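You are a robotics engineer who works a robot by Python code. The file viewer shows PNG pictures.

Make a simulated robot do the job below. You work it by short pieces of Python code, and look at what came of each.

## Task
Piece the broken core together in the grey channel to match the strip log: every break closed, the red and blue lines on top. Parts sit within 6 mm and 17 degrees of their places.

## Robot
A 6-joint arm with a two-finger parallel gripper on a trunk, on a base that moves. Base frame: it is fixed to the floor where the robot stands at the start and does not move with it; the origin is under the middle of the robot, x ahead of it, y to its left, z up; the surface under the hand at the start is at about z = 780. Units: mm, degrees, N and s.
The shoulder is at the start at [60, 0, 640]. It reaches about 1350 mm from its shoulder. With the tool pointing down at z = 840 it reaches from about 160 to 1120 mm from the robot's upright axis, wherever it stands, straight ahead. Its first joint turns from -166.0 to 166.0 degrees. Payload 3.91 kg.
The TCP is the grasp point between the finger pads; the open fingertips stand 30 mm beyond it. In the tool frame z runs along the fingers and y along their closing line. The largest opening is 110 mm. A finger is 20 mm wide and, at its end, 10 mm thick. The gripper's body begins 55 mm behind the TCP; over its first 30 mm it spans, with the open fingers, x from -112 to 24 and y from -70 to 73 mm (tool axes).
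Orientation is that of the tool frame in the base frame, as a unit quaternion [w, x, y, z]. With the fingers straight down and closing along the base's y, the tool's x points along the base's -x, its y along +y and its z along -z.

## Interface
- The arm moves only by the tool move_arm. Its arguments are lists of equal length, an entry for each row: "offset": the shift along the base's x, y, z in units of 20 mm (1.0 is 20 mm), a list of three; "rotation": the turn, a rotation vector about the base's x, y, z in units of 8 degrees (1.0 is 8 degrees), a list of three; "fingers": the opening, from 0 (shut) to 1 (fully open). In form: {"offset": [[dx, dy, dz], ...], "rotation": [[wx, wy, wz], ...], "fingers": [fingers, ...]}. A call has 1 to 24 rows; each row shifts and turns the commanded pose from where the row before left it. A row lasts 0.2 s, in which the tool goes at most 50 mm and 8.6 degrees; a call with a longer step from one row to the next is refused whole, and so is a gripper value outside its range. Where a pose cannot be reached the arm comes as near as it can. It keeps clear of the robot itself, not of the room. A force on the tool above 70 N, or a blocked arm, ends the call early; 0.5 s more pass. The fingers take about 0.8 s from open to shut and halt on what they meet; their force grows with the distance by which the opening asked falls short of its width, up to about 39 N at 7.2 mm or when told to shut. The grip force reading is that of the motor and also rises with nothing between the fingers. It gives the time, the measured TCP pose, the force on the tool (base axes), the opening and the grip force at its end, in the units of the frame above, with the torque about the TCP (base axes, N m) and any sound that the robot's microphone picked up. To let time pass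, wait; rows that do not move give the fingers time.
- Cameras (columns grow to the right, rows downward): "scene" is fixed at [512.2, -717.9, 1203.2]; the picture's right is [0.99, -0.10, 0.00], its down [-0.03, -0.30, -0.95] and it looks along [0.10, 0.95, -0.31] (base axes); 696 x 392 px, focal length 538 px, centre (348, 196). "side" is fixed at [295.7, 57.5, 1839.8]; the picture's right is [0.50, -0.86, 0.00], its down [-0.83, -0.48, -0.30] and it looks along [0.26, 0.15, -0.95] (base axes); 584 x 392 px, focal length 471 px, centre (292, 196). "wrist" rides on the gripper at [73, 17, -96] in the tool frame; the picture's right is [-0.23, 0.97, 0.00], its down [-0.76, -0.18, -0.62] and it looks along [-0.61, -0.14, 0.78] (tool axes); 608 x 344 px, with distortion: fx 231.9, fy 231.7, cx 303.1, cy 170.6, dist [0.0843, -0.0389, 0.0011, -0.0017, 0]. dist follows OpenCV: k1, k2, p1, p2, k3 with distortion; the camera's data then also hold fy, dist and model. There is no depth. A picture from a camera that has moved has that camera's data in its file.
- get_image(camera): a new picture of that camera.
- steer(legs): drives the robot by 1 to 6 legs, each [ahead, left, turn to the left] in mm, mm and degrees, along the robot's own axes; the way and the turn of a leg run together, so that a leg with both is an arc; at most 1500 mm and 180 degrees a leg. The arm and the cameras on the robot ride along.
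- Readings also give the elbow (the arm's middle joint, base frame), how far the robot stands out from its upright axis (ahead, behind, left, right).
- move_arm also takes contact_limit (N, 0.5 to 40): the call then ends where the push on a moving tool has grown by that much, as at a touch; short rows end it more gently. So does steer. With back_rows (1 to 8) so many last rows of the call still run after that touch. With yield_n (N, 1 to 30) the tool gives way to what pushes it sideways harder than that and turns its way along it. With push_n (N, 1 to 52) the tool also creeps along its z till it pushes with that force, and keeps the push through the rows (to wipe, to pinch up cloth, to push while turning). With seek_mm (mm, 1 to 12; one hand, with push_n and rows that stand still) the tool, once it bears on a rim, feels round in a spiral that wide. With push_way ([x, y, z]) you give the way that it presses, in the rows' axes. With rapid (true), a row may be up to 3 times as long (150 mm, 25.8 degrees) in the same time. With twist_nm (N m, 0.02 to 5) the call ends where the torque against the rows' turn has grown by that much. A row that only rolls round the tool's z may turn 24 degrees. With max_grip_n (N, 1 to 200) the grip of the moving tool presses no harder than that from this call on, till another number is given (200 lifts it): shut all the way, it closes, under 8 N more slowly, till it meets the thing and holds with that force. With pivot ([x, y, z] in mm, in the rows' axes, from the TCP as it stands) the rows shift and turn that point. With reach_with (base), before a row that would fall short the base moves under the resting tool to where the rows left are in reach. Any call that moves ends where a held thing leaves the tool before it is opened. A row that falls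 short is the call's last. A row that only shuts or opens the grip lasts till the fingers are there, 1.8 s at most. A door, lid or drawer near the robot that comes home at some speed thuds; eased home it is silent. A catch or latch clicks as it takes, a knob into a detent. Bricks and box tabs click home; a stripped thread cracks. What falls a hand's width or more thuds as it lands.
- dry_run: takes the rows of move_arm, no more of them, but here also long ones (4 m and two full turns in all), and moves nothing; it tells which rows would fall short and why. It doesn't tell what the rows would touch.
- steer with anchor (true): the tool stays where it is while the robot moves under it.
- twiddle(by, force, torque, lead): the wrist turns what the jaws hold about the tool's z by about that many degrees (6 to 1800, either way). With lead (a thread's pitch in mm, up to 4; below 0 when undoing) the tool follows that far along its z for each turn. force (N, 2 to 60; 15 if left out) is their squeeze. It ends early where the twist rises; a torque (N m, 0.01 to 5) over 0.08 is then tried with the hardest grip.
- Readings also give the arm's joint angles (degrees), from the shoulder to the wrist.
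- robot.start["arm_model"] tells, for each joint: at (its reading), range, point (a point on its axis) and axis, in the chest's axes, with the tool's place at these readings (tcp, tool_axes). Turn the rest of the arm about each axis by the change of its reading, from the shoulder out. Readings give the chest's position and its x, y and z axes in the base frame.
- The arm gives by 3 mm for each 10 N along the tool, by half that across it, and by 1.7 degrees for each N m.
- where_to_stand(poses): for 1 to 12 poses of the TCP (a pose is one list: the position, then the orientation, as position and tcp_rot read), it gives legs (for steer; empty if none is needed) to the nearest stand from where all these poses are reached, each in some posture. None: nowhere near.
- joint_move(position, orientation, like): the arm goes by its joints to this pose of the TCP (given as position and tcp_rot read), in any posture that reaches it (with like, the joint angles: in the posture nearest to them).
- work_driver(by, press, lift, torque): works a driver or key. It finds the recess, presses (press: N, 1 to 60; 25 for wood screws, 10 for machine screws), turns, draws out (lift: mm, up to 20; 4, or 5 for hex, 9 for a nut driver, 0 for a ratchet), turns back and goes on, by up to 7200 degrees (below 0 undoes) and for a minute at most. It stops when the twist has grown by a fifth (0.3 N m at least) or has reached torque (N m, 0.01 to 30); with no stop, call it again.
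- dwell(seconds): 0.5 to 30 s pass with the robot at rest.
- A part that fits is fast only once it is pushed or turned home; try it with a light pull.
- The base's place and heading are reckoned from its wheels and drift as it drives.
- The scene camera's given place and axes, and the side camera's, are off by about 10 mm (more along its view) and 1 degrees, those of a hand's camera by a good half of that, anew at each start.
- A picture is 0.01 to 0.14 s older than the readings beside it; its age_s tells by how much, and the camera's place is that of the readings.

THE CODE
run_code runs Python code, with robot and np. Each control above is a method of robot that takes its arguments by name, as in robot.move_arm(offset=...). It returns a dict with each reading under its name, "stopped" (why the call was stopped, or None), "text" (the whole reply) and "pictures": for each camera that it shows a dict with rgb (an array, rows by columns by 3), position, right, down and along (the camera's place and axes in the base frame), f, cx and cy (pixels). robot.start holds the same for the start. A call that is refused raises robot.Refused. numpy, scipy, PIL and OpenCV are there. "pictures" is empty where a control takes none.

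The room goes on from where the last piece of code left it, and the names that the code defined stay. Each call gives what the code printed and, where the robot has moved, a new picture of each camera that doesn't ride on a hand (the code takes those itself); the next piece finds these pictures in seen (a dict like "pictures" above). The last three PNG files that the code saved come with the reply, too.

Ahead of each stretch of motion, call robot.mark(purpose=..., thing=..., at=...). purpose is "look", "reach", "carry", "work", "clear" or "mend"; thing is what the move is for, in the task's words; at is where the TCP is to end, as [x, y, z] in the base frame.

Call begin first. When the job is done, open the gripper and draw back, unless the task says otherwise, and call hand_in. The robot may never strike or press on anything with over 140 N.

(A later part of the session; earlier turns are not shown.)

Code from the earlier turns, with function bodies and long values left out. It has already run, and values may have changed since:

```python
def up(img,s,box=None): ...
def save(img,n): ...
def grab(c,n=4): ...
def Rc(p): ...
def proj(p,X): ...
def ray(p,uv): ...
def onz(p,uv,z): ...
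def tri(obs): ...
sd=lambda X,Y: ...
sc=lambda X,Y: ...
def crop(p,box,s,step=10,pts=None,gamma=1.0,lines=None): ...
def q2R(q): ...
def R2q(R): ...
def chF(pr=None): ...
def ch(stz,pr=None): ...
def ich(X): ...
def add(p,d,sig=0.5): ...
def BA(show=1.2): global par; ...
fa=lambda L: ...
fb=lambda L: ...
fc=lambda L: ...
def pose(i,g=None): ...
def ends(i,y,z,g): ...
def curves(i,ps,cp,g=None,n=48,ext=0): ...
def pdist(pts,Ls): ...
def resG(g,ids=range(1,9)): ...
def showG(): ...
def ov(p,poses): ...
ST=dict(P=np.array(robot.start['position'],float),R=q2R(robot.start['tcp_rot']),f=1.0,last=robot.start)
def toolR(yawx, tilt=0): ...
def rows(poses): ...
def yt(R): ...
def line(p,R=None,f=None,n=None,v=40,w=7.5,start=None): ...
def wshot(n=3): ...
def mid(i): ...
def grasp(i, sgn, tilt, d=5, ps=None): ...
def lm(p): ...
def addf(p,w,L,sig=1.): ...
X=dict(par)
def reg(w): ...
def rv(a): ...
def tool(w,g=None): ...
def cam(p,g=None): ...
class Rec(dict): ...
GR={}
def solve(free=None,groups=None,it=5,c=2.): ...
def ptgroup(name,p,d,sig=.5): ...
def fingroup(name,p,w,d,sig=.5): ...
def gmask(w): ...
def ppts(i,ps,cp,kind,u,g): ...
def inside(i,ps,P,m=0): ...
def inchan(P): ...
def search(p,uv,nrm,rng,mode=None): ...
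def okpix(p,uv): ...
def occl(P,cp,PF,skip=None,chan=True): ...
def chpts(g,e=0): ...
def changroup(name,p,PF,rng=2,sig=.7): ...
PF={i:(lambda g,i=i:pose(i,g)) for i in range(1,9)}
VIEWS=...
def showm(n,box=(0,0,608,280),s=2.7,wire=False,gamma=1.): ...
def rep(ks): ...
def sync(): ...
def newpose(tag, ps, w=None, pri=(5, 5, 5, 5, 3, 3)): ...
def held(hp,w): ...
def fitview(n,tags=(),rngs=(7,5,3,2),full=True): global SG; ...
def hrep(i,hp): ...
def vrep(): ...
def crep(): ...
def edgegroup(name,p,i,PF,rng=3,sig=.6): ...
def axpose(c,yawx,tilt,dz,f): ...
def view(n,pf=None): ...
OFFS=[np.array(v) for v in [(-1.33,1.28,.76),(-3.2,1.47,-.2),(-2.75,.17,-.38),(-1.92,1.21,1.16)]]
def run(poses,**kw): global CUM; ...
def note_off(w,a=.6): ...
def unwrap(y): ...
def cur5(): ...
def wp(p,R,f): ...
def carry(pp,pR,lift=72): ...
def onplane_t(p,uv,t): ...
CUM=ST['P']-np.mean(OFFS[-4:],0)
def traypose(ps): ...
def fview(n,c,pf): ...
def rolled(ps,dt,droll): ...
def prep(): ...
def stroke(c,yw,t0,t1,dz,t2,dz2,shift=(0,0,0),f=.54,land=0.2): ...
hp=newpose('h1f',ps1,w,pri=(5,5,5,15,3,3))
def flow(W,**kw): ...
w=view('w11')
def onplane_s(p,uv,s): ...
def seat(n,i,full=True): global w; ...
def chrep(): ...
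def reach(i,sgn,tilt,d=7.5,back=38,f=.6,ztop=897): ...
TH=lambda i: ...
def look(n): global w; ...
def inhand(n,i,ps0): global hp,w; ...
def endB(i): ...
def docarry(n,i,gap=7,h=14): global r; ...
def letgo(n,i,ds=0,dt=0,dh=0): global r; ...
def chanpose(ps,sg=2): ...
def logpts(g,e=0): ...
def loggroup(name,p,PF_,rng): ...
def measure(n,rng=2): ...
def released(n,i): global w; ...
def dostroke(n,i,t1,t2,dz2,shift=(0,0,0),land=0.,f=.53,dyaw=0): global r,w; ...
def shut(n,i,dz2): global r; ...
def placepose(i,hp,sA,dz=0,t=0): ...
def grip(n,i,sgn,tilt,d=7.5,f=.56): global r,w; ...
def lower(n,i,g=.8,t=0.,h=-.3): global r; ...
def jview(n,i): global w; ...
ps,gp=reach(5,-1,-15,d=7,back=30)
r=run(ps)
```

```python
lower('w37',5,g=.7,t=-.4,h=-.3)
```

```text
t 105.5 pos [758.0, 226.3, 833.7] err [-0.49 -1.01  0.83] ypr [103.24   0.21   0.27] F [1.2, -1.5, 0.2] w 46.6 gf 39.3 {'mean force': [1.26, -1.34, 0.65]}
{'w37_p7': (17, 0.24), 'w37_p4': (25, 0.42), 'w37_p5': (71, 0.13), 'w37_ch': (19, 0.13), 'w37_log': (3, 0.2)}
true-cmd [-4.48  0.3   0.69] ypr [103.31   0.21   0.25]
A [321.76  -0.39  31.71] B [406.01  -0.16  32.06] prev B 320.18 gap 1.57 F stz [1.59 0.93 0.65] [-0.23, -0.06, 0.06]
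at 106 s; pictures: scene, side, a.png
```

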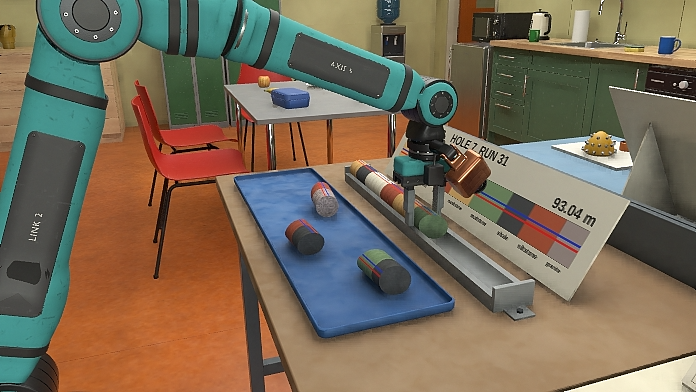

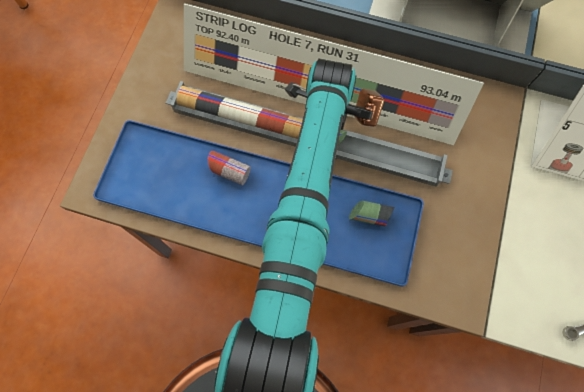

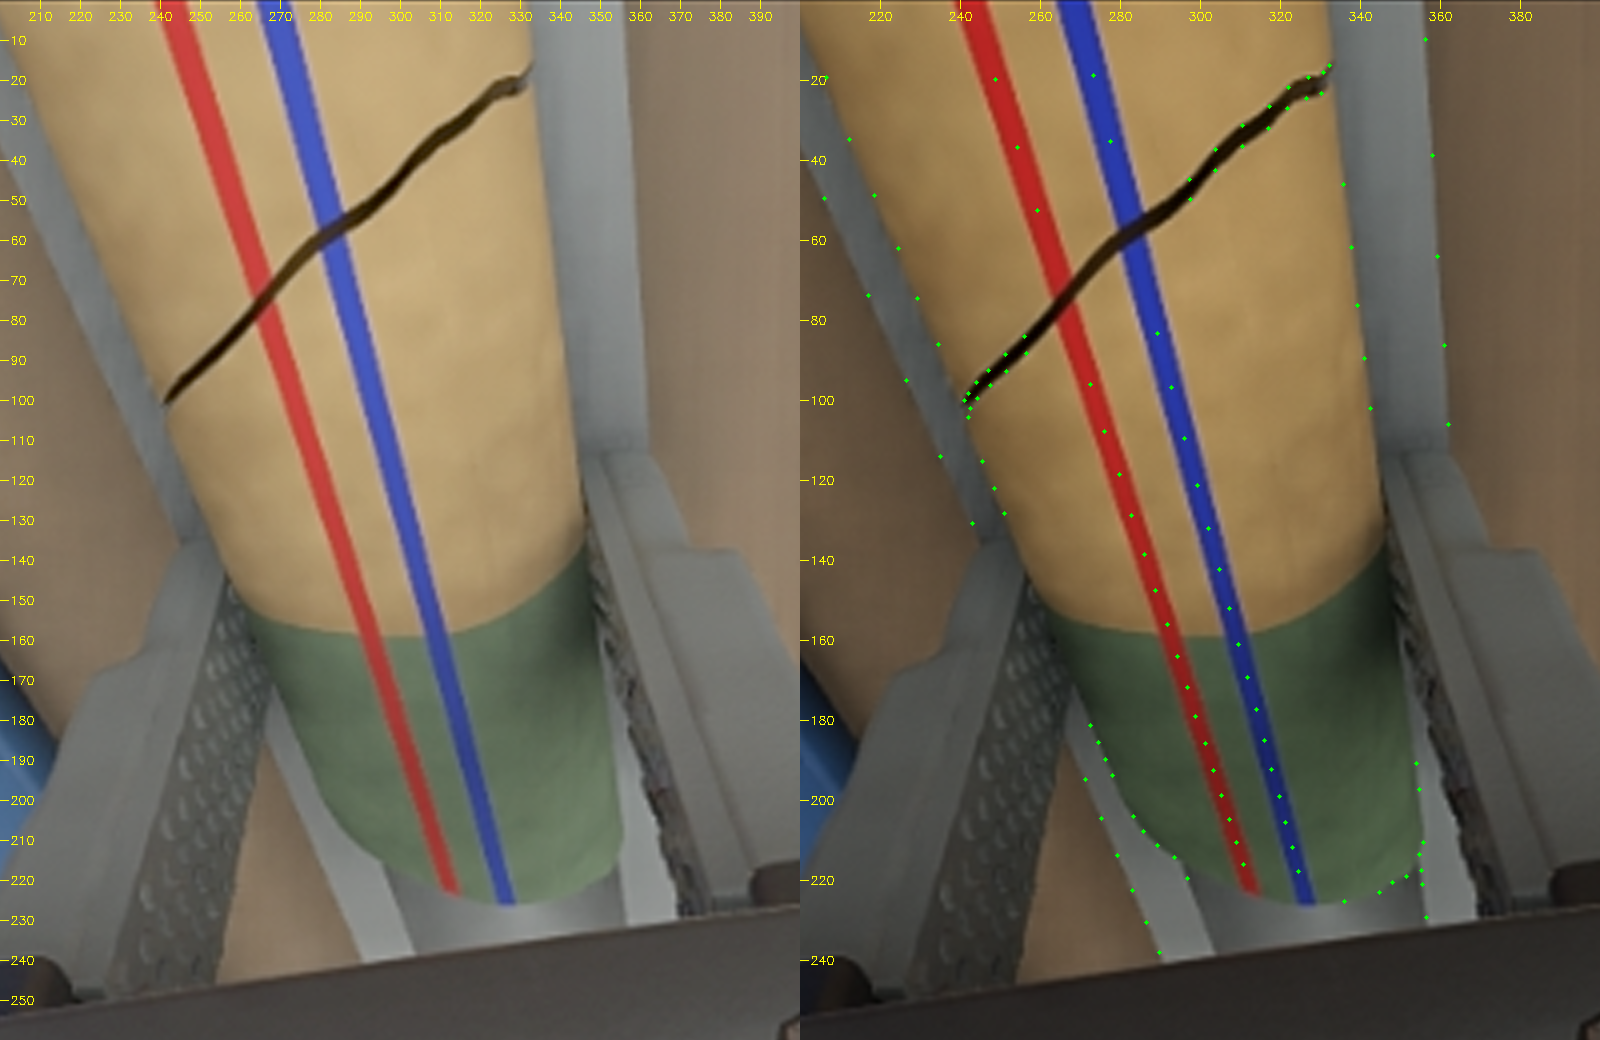

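```python
letgo('w38',5,-1.5,.3,0)
```

```text
t 106.3 pos [759.0, 228.9, 834.2] err [0.21 0.81 0.55] ypr [103.24   0.19   0.43] F [1.1, -2.3, 1.9] w 46.6 gf 39.4 {}
t 107.3 pos [758.5, 229.1, 834.2] err [-0.29  1.01  0.55] ypr [103.08   0.36   0.45] F [0.2, 0.2, 0.6] w 61.6 gf 0.1 {'mean force': [0.48, 0.04, -1.0]}
{'w38_p7': (17, 0.38), 'w38_p4': (24, 0.36), 'w38_p5': (83, 0.18), 'w38_ch': (22, 0.11), 'w38_log': (3, 0.61)}
true-cmd [-4.9   0.63  0.3 ] ypr [103.14   0.3    0.43]
1 A [ 4.14 -0.   31.42] B [85.7   0.   31.42] roll -0.9 gap 4.14
2 A [85.35  0.   31.42] B [155.08   0.    31.42] roll -0.9 gap -0.35
3 A [154.74   0.    31.42] B [245.17   0.    31.42] roll -1.0 gap -0.34
4 A [245.92   0.    31.42] B [320.18   0.    31.42] roll 0.1 gap 0.75
5 A [320.19  -0.    31.42] B [404.48  -0.    31.42] roll -0.5 gap 0.02
at 107 s; pictures: scene, side, a.png
```

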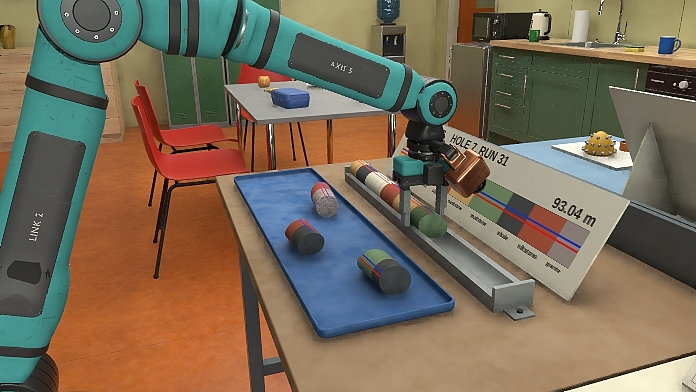

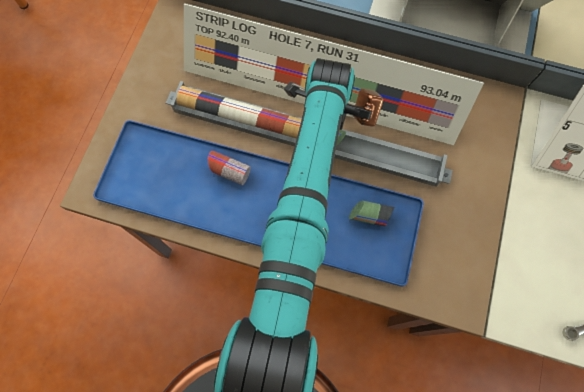

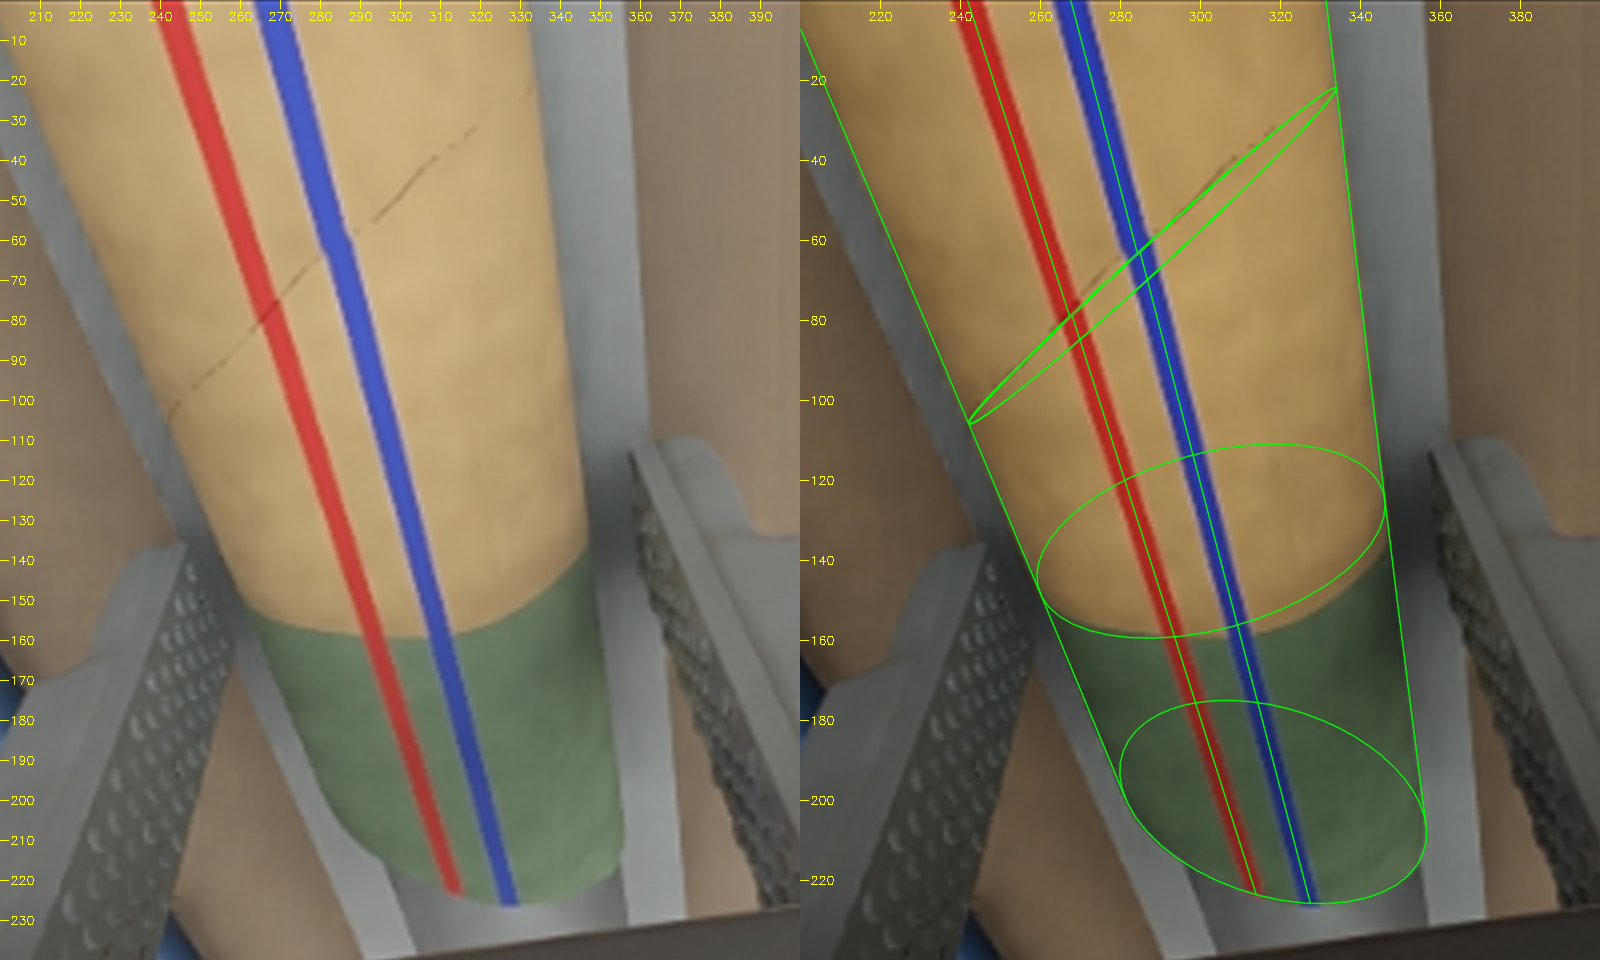

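```python
ps,gp=reach(6,-1,15,d=7,back=30)
robot.mark(purpose='reach',thing=TH(6),at=gp.tolist())
r=run(ps); look('w39'); save(showm('w39',wire=True),'b.png')
def shut(n,i,dz2,tol=None):
    global r
    tol=TOL[0]
    ps1=PF[i](X); o,R=ps1; T,Rt=tool(w); m=(o+R[:,0]*mid(i)-T)@Rt; print('open: piece in tool',m,'lean %.1f'%np.degrees(np.arctan2((Rt.T@R)[1,2],-(Rt.T@R)[2,2])))
    if abs(m[1])>5 or abs(m[2]-dz2)>5: save(showm(list(VIEWS)[-1],wire=True),'a.png'); print('NOT SHUT'); return False
    ps=[]; p=ST['P']
    if not(-tol<m[2]-dz2<.8) or abs(m[1])>2.2: p=p+Rt@np.array([0,m[1]*.8,m[2]-dz2]); ps=[(p,ST['R'],ST['f'])]
    PF.pop(i); r=run(ps+[(p,ST['R'],0)]); inhand(n,i,ps1); return True
TOL=[2.5]
if not r['stopped'] and np.median(np.abs(GR['w39_p6'](X)))<.5 and len(GR['w39_p6'](X))>60:
    ST['P'][2]=CUM[2]+min(OFFS[-1][2],.8)
    grip('w40',6,-1,15,d=7.8)
```

```text
t 110.4 pos [635.2, 31.3, 856.8] err [-0.36  1.58 -1.28] ypr [108.18  -0.39 -15.04] F [0.6, -0.3, 0.3] w 65.5 gf 0.1 {}
{'w39_p6': (111, 0.26), 'w39_ch': (52, 0.08)}
true-cmd [-5.33  1.2  -0.93] ypr [108.17  -0.38 -14.96]
t 111.5 pos [645.5, 33.1, 829.6] err [2.59 0.88 0.37] ypr [108.19  -0.42 -14.88] F [0.1, -0.4, 0.2] w 61.8 gf 0.0 {}
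{'w40b_p6': (91, 0.29), 'w40b_ch': (48, 0.09)}
true-cmd [-3.52  1.78 -0.57] ypr [108.17  -0.38 -14.89]
open: piece in tool [-0.26 -1.82 23.07] lean -45.2
t 112.5 pos [643.8, 33.0, 828.2] err [ 0.3   0.48 -0.17] ypr [108.18  -0.39 -15.04] F [-0.5, 0.0, 1.0] w 46.7 gf 38.5 {}
{'w40_p6': (67, 0.3), 'w40_ch': (52, 0.07)}
in hand: mid [ 0.03  0.1  22.2 ] xaxis [-57.3   -0.15  -0.12] lines lean -44.5
true-cmd [-3.36  2.23 -0.78] ypr [108.18  -0.39 -15.04]
at 113 s; pictures: scene, side, b.png, a.png
```

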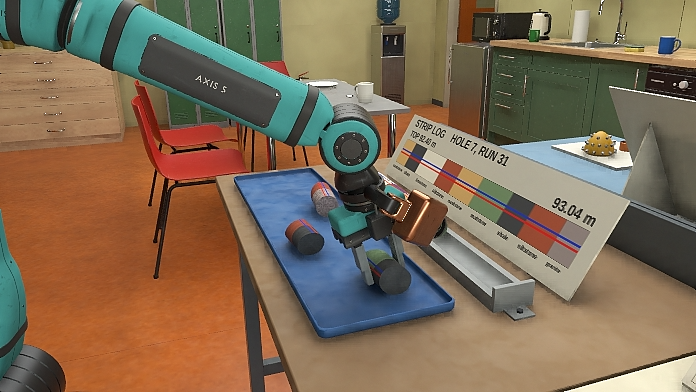

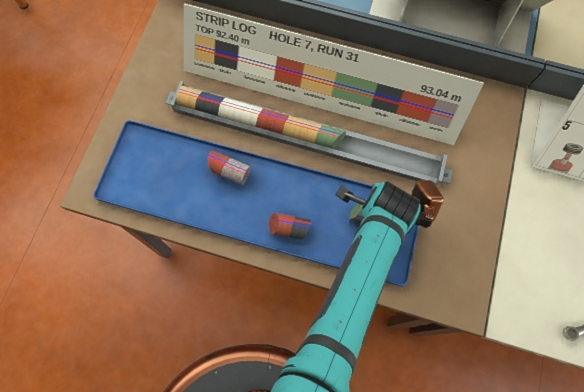

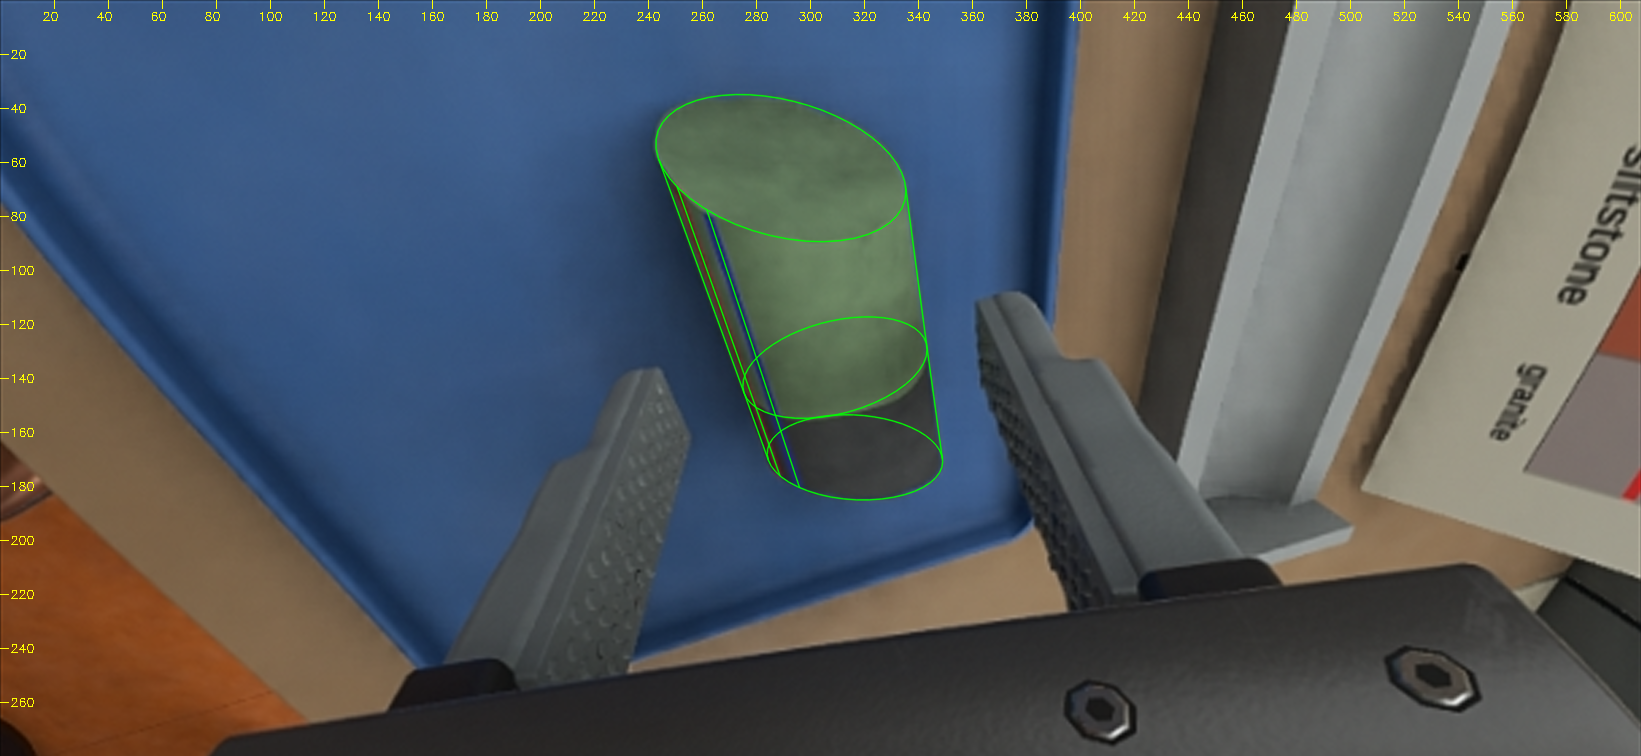

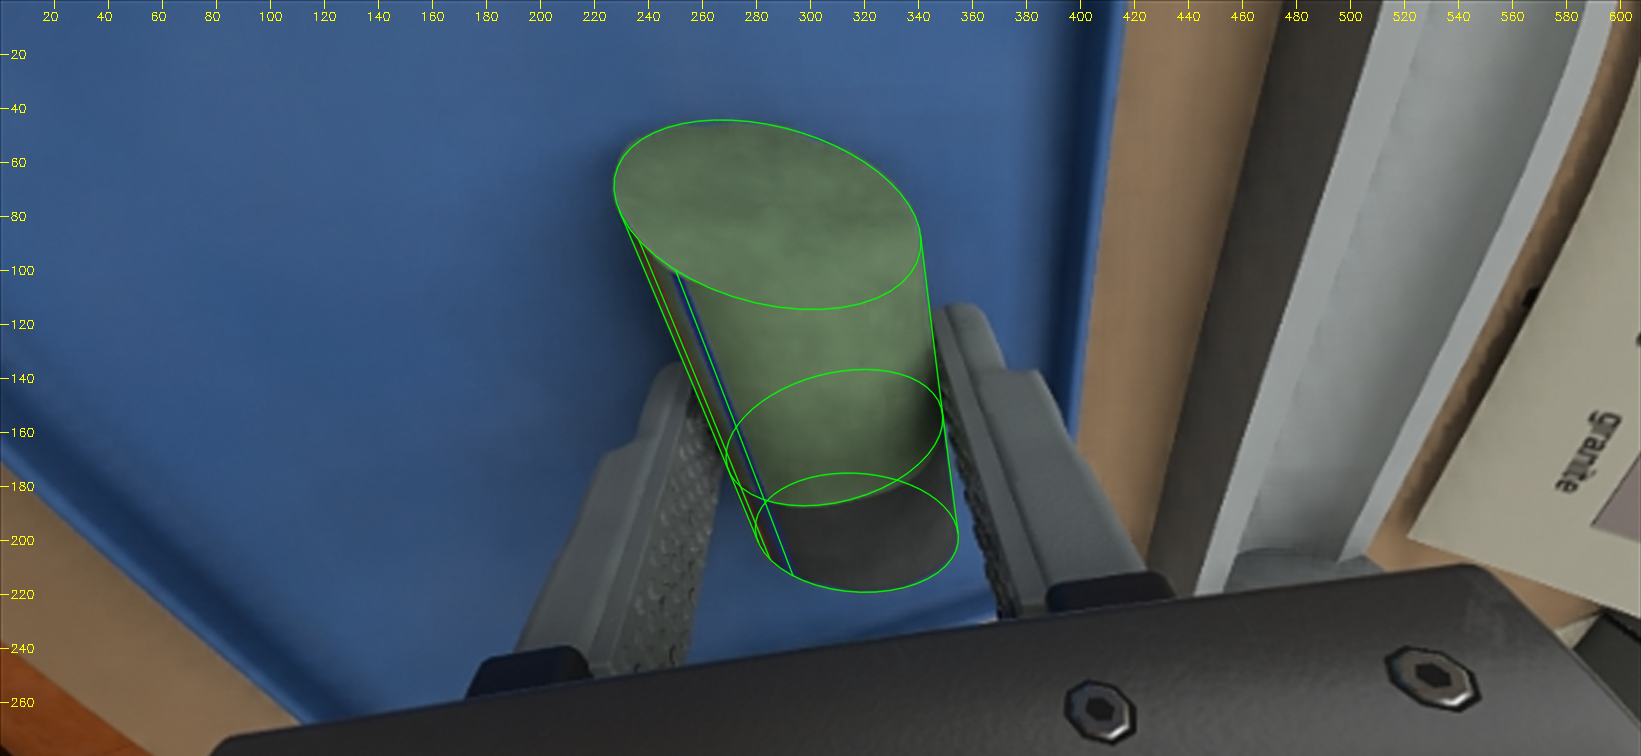

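```python
dostroke('w41',6,15,-15,22.2,land=-1.2)
```

```text
t 114.2 pos [654.4, 35.9, 828.7] err [-0.19 -0.64  1.73] ypr [107.92  -0.4   15.07] F [-0.1, -0.2, 1.1] w 46.7 gf 39.4 {'mean force': [0.48, 0.33, -0.01]}
{'w41a_p6': (73, 0.38), 'w41a_ch': (12, 0.16)}
true-cmd [-3.17  1.68  0.96] ypr [107.96  -0.37  15.05]
above tray 0.4, Fz -0.0
t 116.4 pos [644.3, 31.8, 825.9] err [ 0.44 -0.81 -2.36] ypr [108.14  -0.06 -14.58] F [0.1, 0.3, 0.0] w 59.0 gf 0.1 {}
{'w41b_p6': (113, 0.18), 'w41b_ch': (50, 0.06)}
true-cmd [-2.74  0.86 -0.71] ypr [108.14  -0.1  -14.55]
open: piece in tool [ 1.31  0.43 20.54] lean -15.5
t 117.4 pos [643.3, 32.0, 826.2] err [-1.    0.21 -0.39] ypr [107.89  -0.07 -14.73] F [0.1, -1.2, 0.6] w 46.8 gf 39.1 {'mean force': [0.34, -0.02, 0.07]}
{'w41_p6': (98, 0.25), 'w41_ch': (53, 0.06)}
in hand: mid [ 1.29  0.17 20.29] xaxis [-57.3    0.07  -0.05] lines lean -15.1
true-cmd [-3.36  1.16 -0.86] ypr [107.87  -0.08 -14.77]
at 117 s; pictures: scene, side, a.png
```

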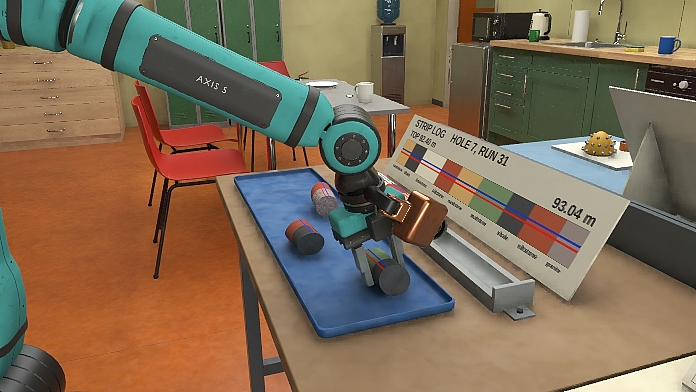

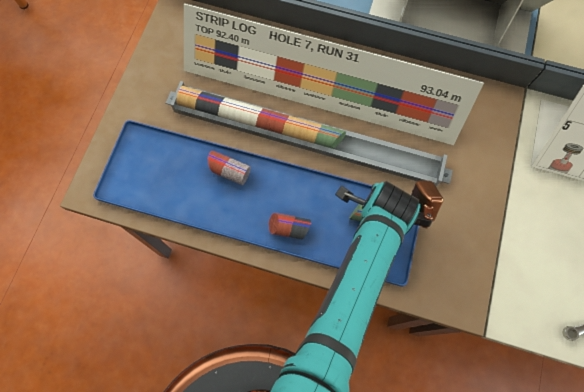

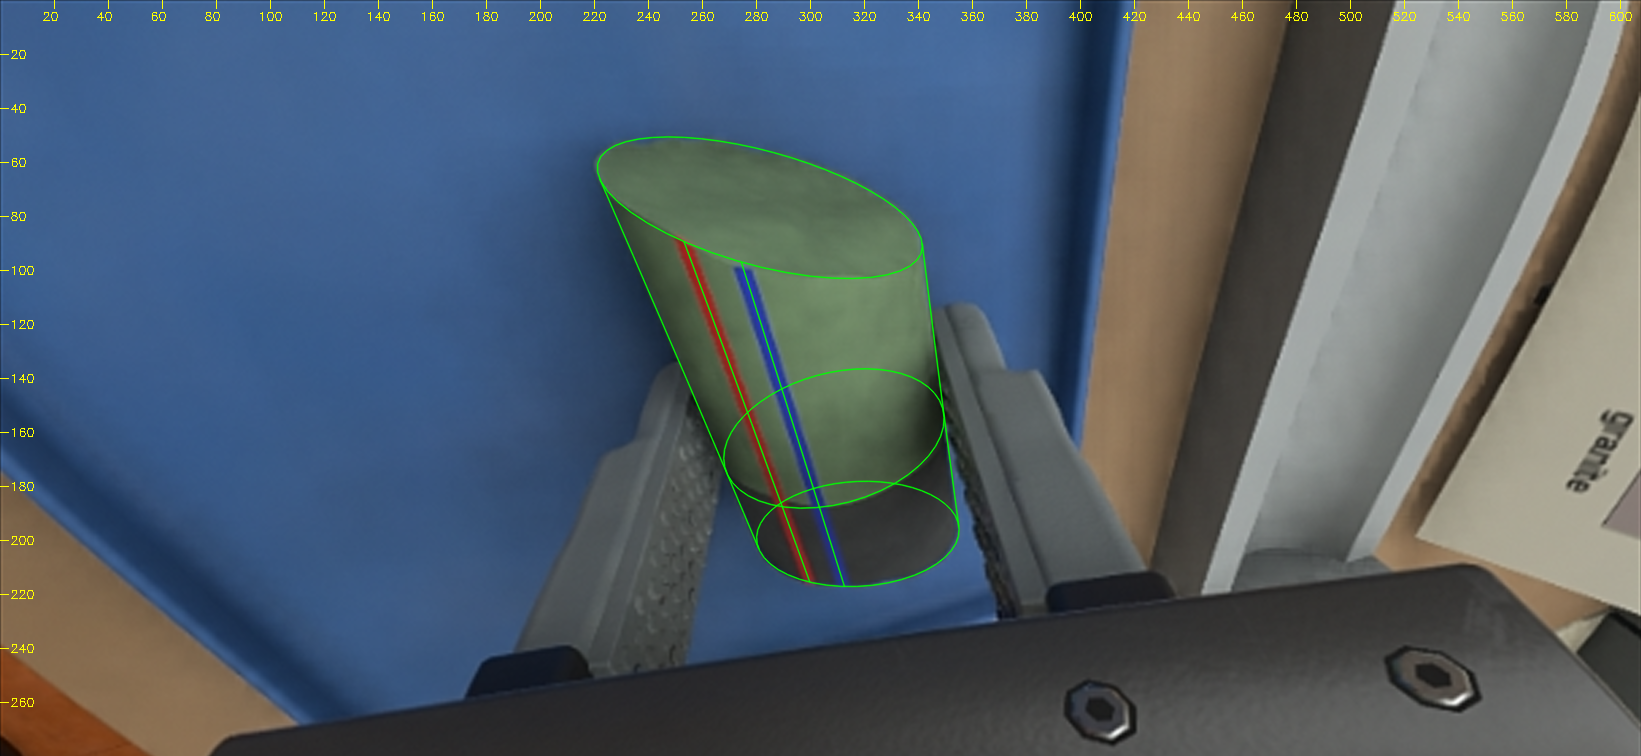

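```python
TOL[0]=1.2
dostroke('w42',6,0,-15,22.6,land=-1.2)
```

```text
t 118.7 pos [648.1, 35.2, 827.6] err [-0.57  1.48  1.67] ypr [107.98  -0.25   0.04] F [-0.2, 2.0, 2.5] w 46.8 gf 38.8 {'mean force': [0.51, 1.06, 0.78]}
{'w42a_p6': (97, 0.27), 'w42a_ch': (29, 0.07)}
true-cmd [-4.68  2.47  0.61] ypr [108.02  -0.21   0.05]
above tray 0.3, Fz 0.8
t 120.1 pos [642.2, 35.7, 827.2] err [ 0.69  1.14 -1.44] ypr [107.97   0.01 -14.65] F [-0.1, -0.2, -0.1] w 59.1 gf 0.0 {}
{'w42b_p6': (114, 0.21), 'w42b_ch': (50, 0.06)}
true-cmd [-4.4   3.5  -0.98] ypr [107.97  -0.01 -14.61]
open: piece in tool [-0.1   0.27 20.99] lean -0.6
t 121.2 pos [642.2, 35.4, 829.4] err [ 0.6  -0.13  0.74] ypr [107.93  -0.38 -14.78] F [1.0, 1.1, -0.3] w 46.9 gf 38.9 {}
{'w42_p6': (99, 0.27), 'w42_ch': (53, 0.07)}
in hand: mid [-0.42  0.21 22.47] xaxis [-57.3   -0.08  -0.05] lines lean -0.6
true-cmd [-4.59  3.19 -0.56] ypr [107.94  -0.38 -14.73]
at 121 s; pictures: scene, side, a.png
```

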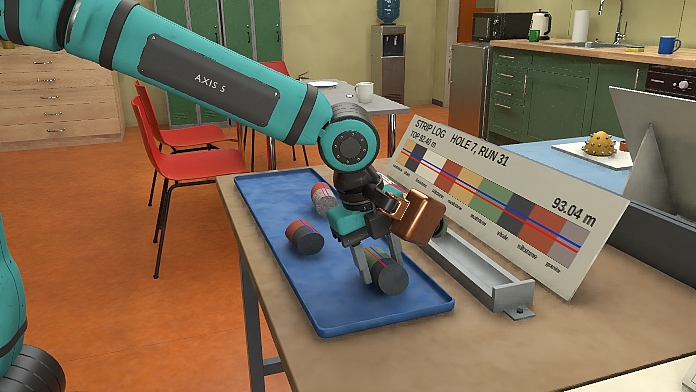

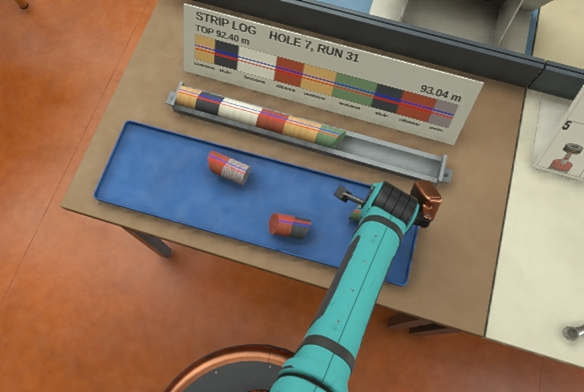

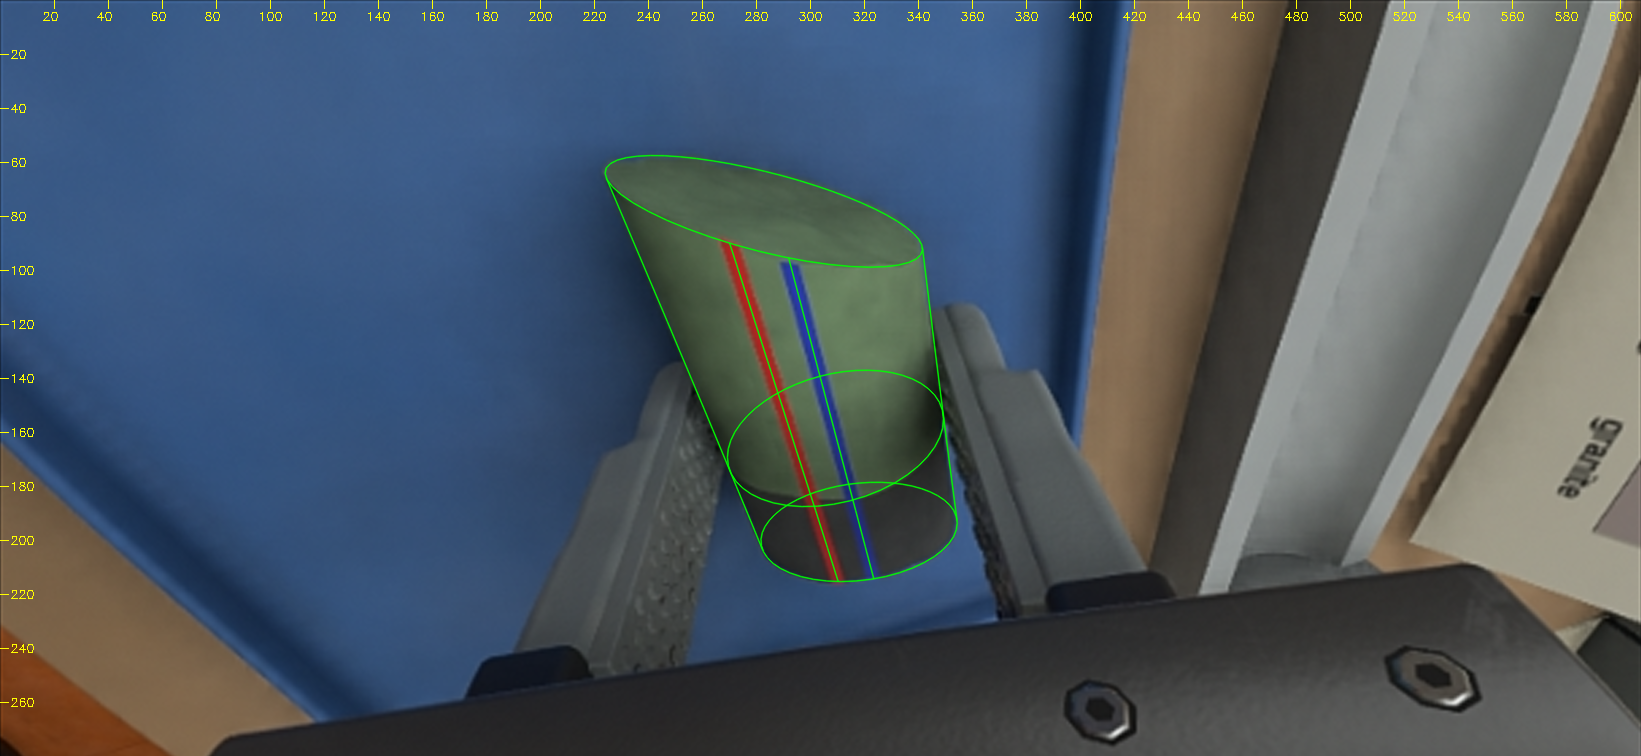

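```python
docarry('w43',6,gap=7,h=10)
save(showm('w43',wire=True),'b.png')
if not r['stopped'] and np.median(np.abs(GR['w43_p6'](X)))<.5:
    lower('w44',6,g=.5,t=0,h=-.3)
```

```text
8
t 123.9 pos [778.5, 138.3, 842.5] err [-0.07 -4.57 -0.62] ypr [102.66  -0.16   0.72] F [-0.1, 0.1, -3.1] w 46.9 gf 39.0 {}
{'w43_p5': (22, 0.55), 'w43_p6': (88, 0.13), 'w43_ch': (19, 0.2), 'w43_log': (4, 0.12)}
true-cmd [-3.84 -0.12 -1.3 ] ypr [102.82  -0.16   0.78]
A [414.03  -0.15  40.72] B [491.21  -0.49  40.5 ] roll -0.3 [0.0, -0.01, -0.01]
in hand: mid [-0.29  0.22 22.33] xaxis [-57.3   -0.06   0.  ] lines lean -0.5
prev B 404.5337845136061
t 125.1 pos [778.2, 149.8, 834.0] err [1.09 0.84 1.25] ypr [103.07  -0.02   0.89] F [-3.4, -3.9, -0.2] w 46.9 gf 38.7 {'mean force': [-3.27, -3.03, -0.33]}
{'w44_p5': (22, 0.48), 'w44_p6': (64, 0.11), 'w44_ch': (18, 0.1), 'w44_log': (3, 0.09)}
true-cmd [-3.27  0.73 -0.23] ypr [103.16   0.01   0.71]
A [404.32   0.52  32.1 ] B [481.52   0.7   32.24] prev B 404.53 gap -0.21 F stz [ 2.22 -3.87 -0.33] [-0.11, 0.01, -0.12]
at 125 s; pictures: scene, side, b.png, a.png
```

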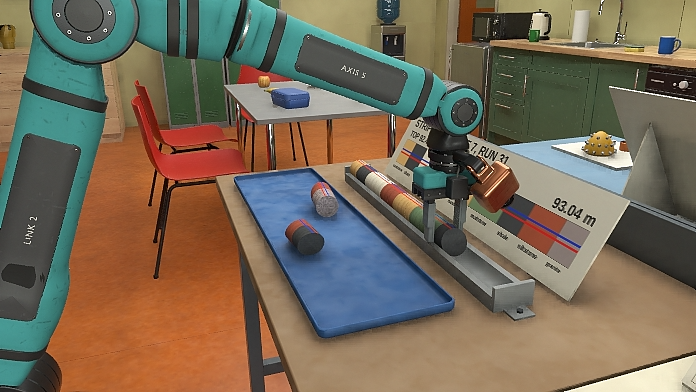

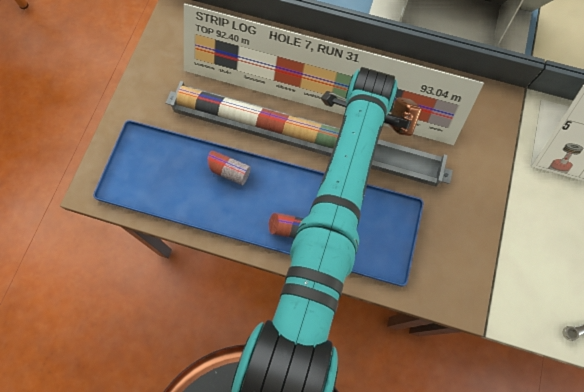

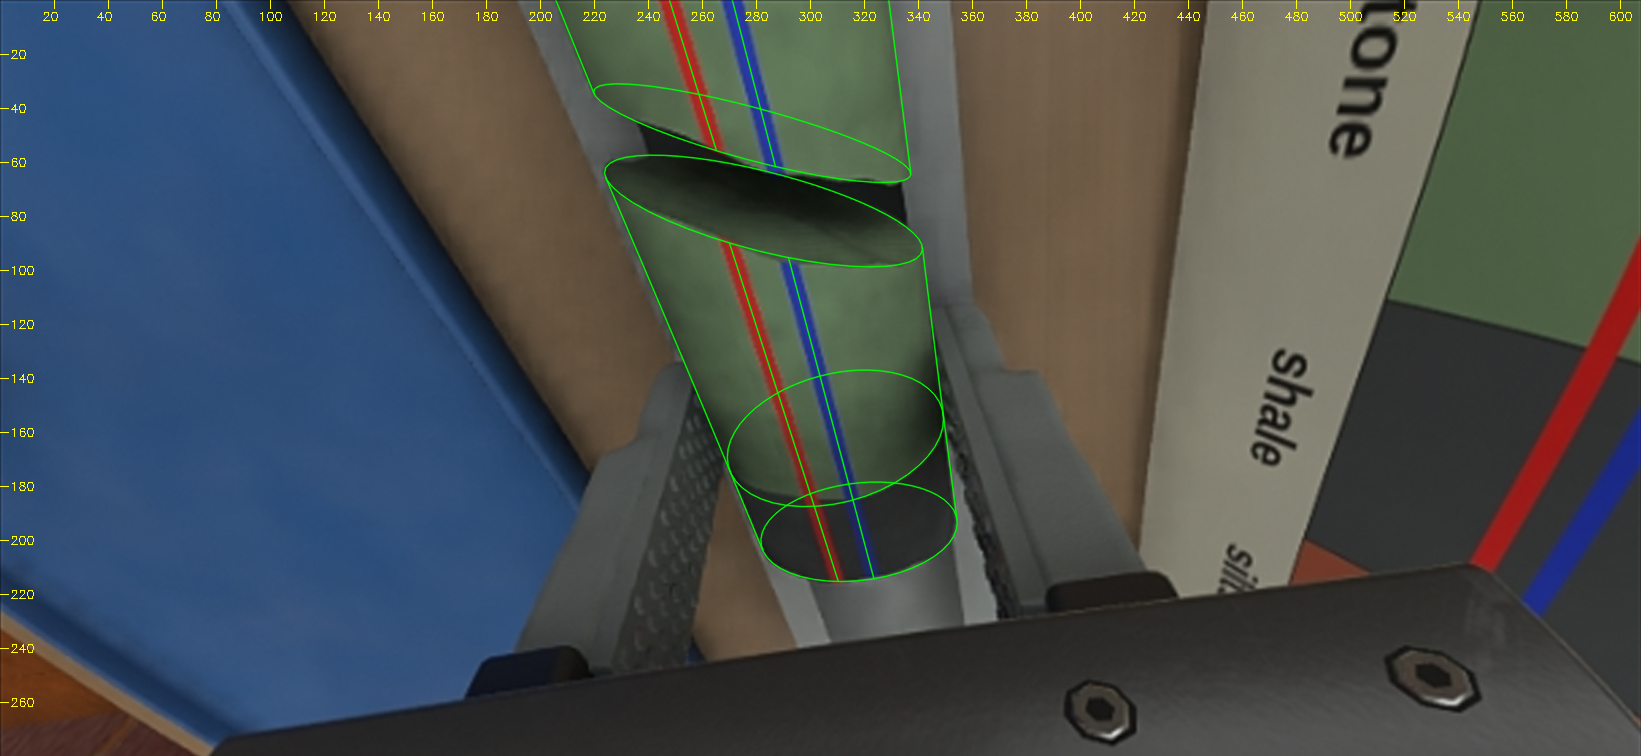

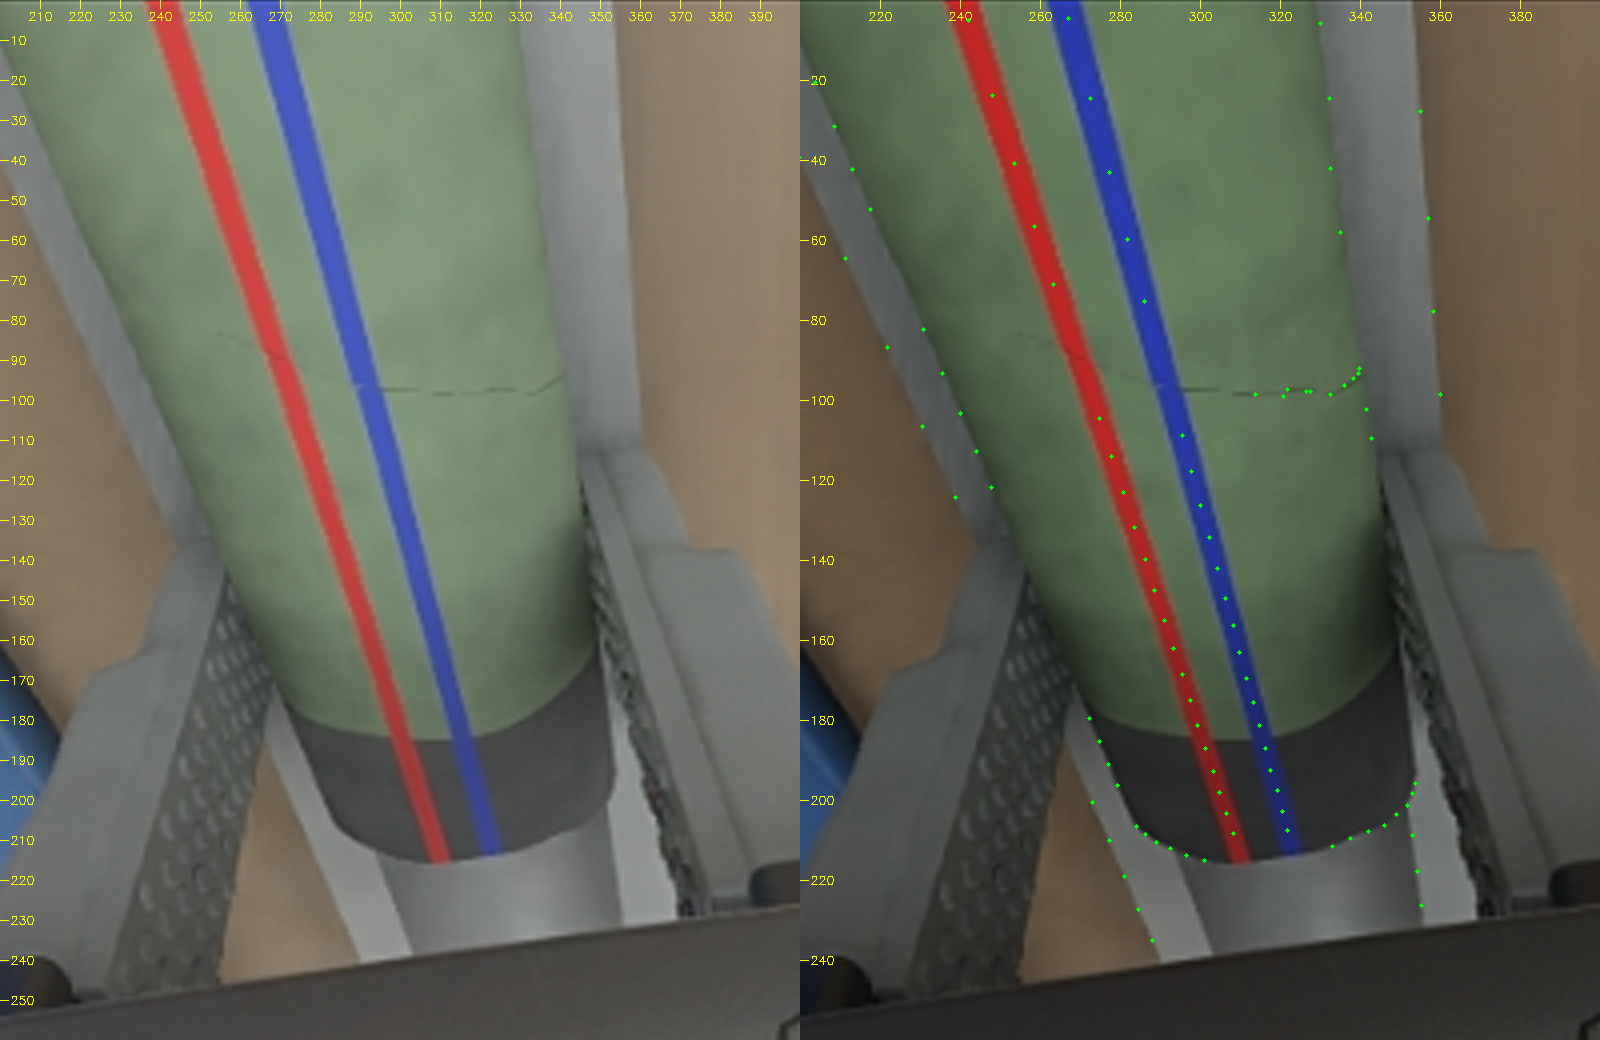

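```python
letgo('w45',6,1.0,-1.2,0)
```

```text
t 125.7 pos [777.9, 149.7, 833.8] err [ 1.17  1.14 -0.03] ypr [103.4   -0.     0.73] F [0.3, 0.0, -2.4] w 46.9 gf 39.0 {}
t 126.3 pos [775.7, 148.8, 832.7] err [-1.03  0.24 -1.13] ypr [103.24   0.12   0.34] F [0.8, 0.0, -0.1] w 62.0 gf 0.1 {'mean force': [-0.17, -0.18, -1.19]}
{'w45_p5': (30, 0.38), 'w45_p6': (88, 0.3), 'w45_ch': (23, 0.3), 'w45_log': (3, 0.16)}
true-cmd [-3.14  1.05 -0.86] ypr [103.26   0.05   0.4 ]
1 A [ 4.14  0.   31.45] B [85.69  0.   31.45] roll -0.9 gap 4.14
2 A [85.36  0.   31.45] B [155.09  -0.    31.45] roll -0.9 gap -0.33
3 A [154.73  -0.    31.45] B [245.15   0.    31.45] roll -1.0 gap -0.36
4 A [245.89   0.    31.45] B [320.15   0.    31.45] roll 0.1 gap 0.75
5 A [320.16   0.    31.45] B [404.5   -0.    31.45] roll -0.5 gap 0.02
6 A [404.51  -0.    31.45] B [481.73  -0.    31.45] roll -0.1 gap 0.00
at 126 s; pictures: scene, side, a.png
```

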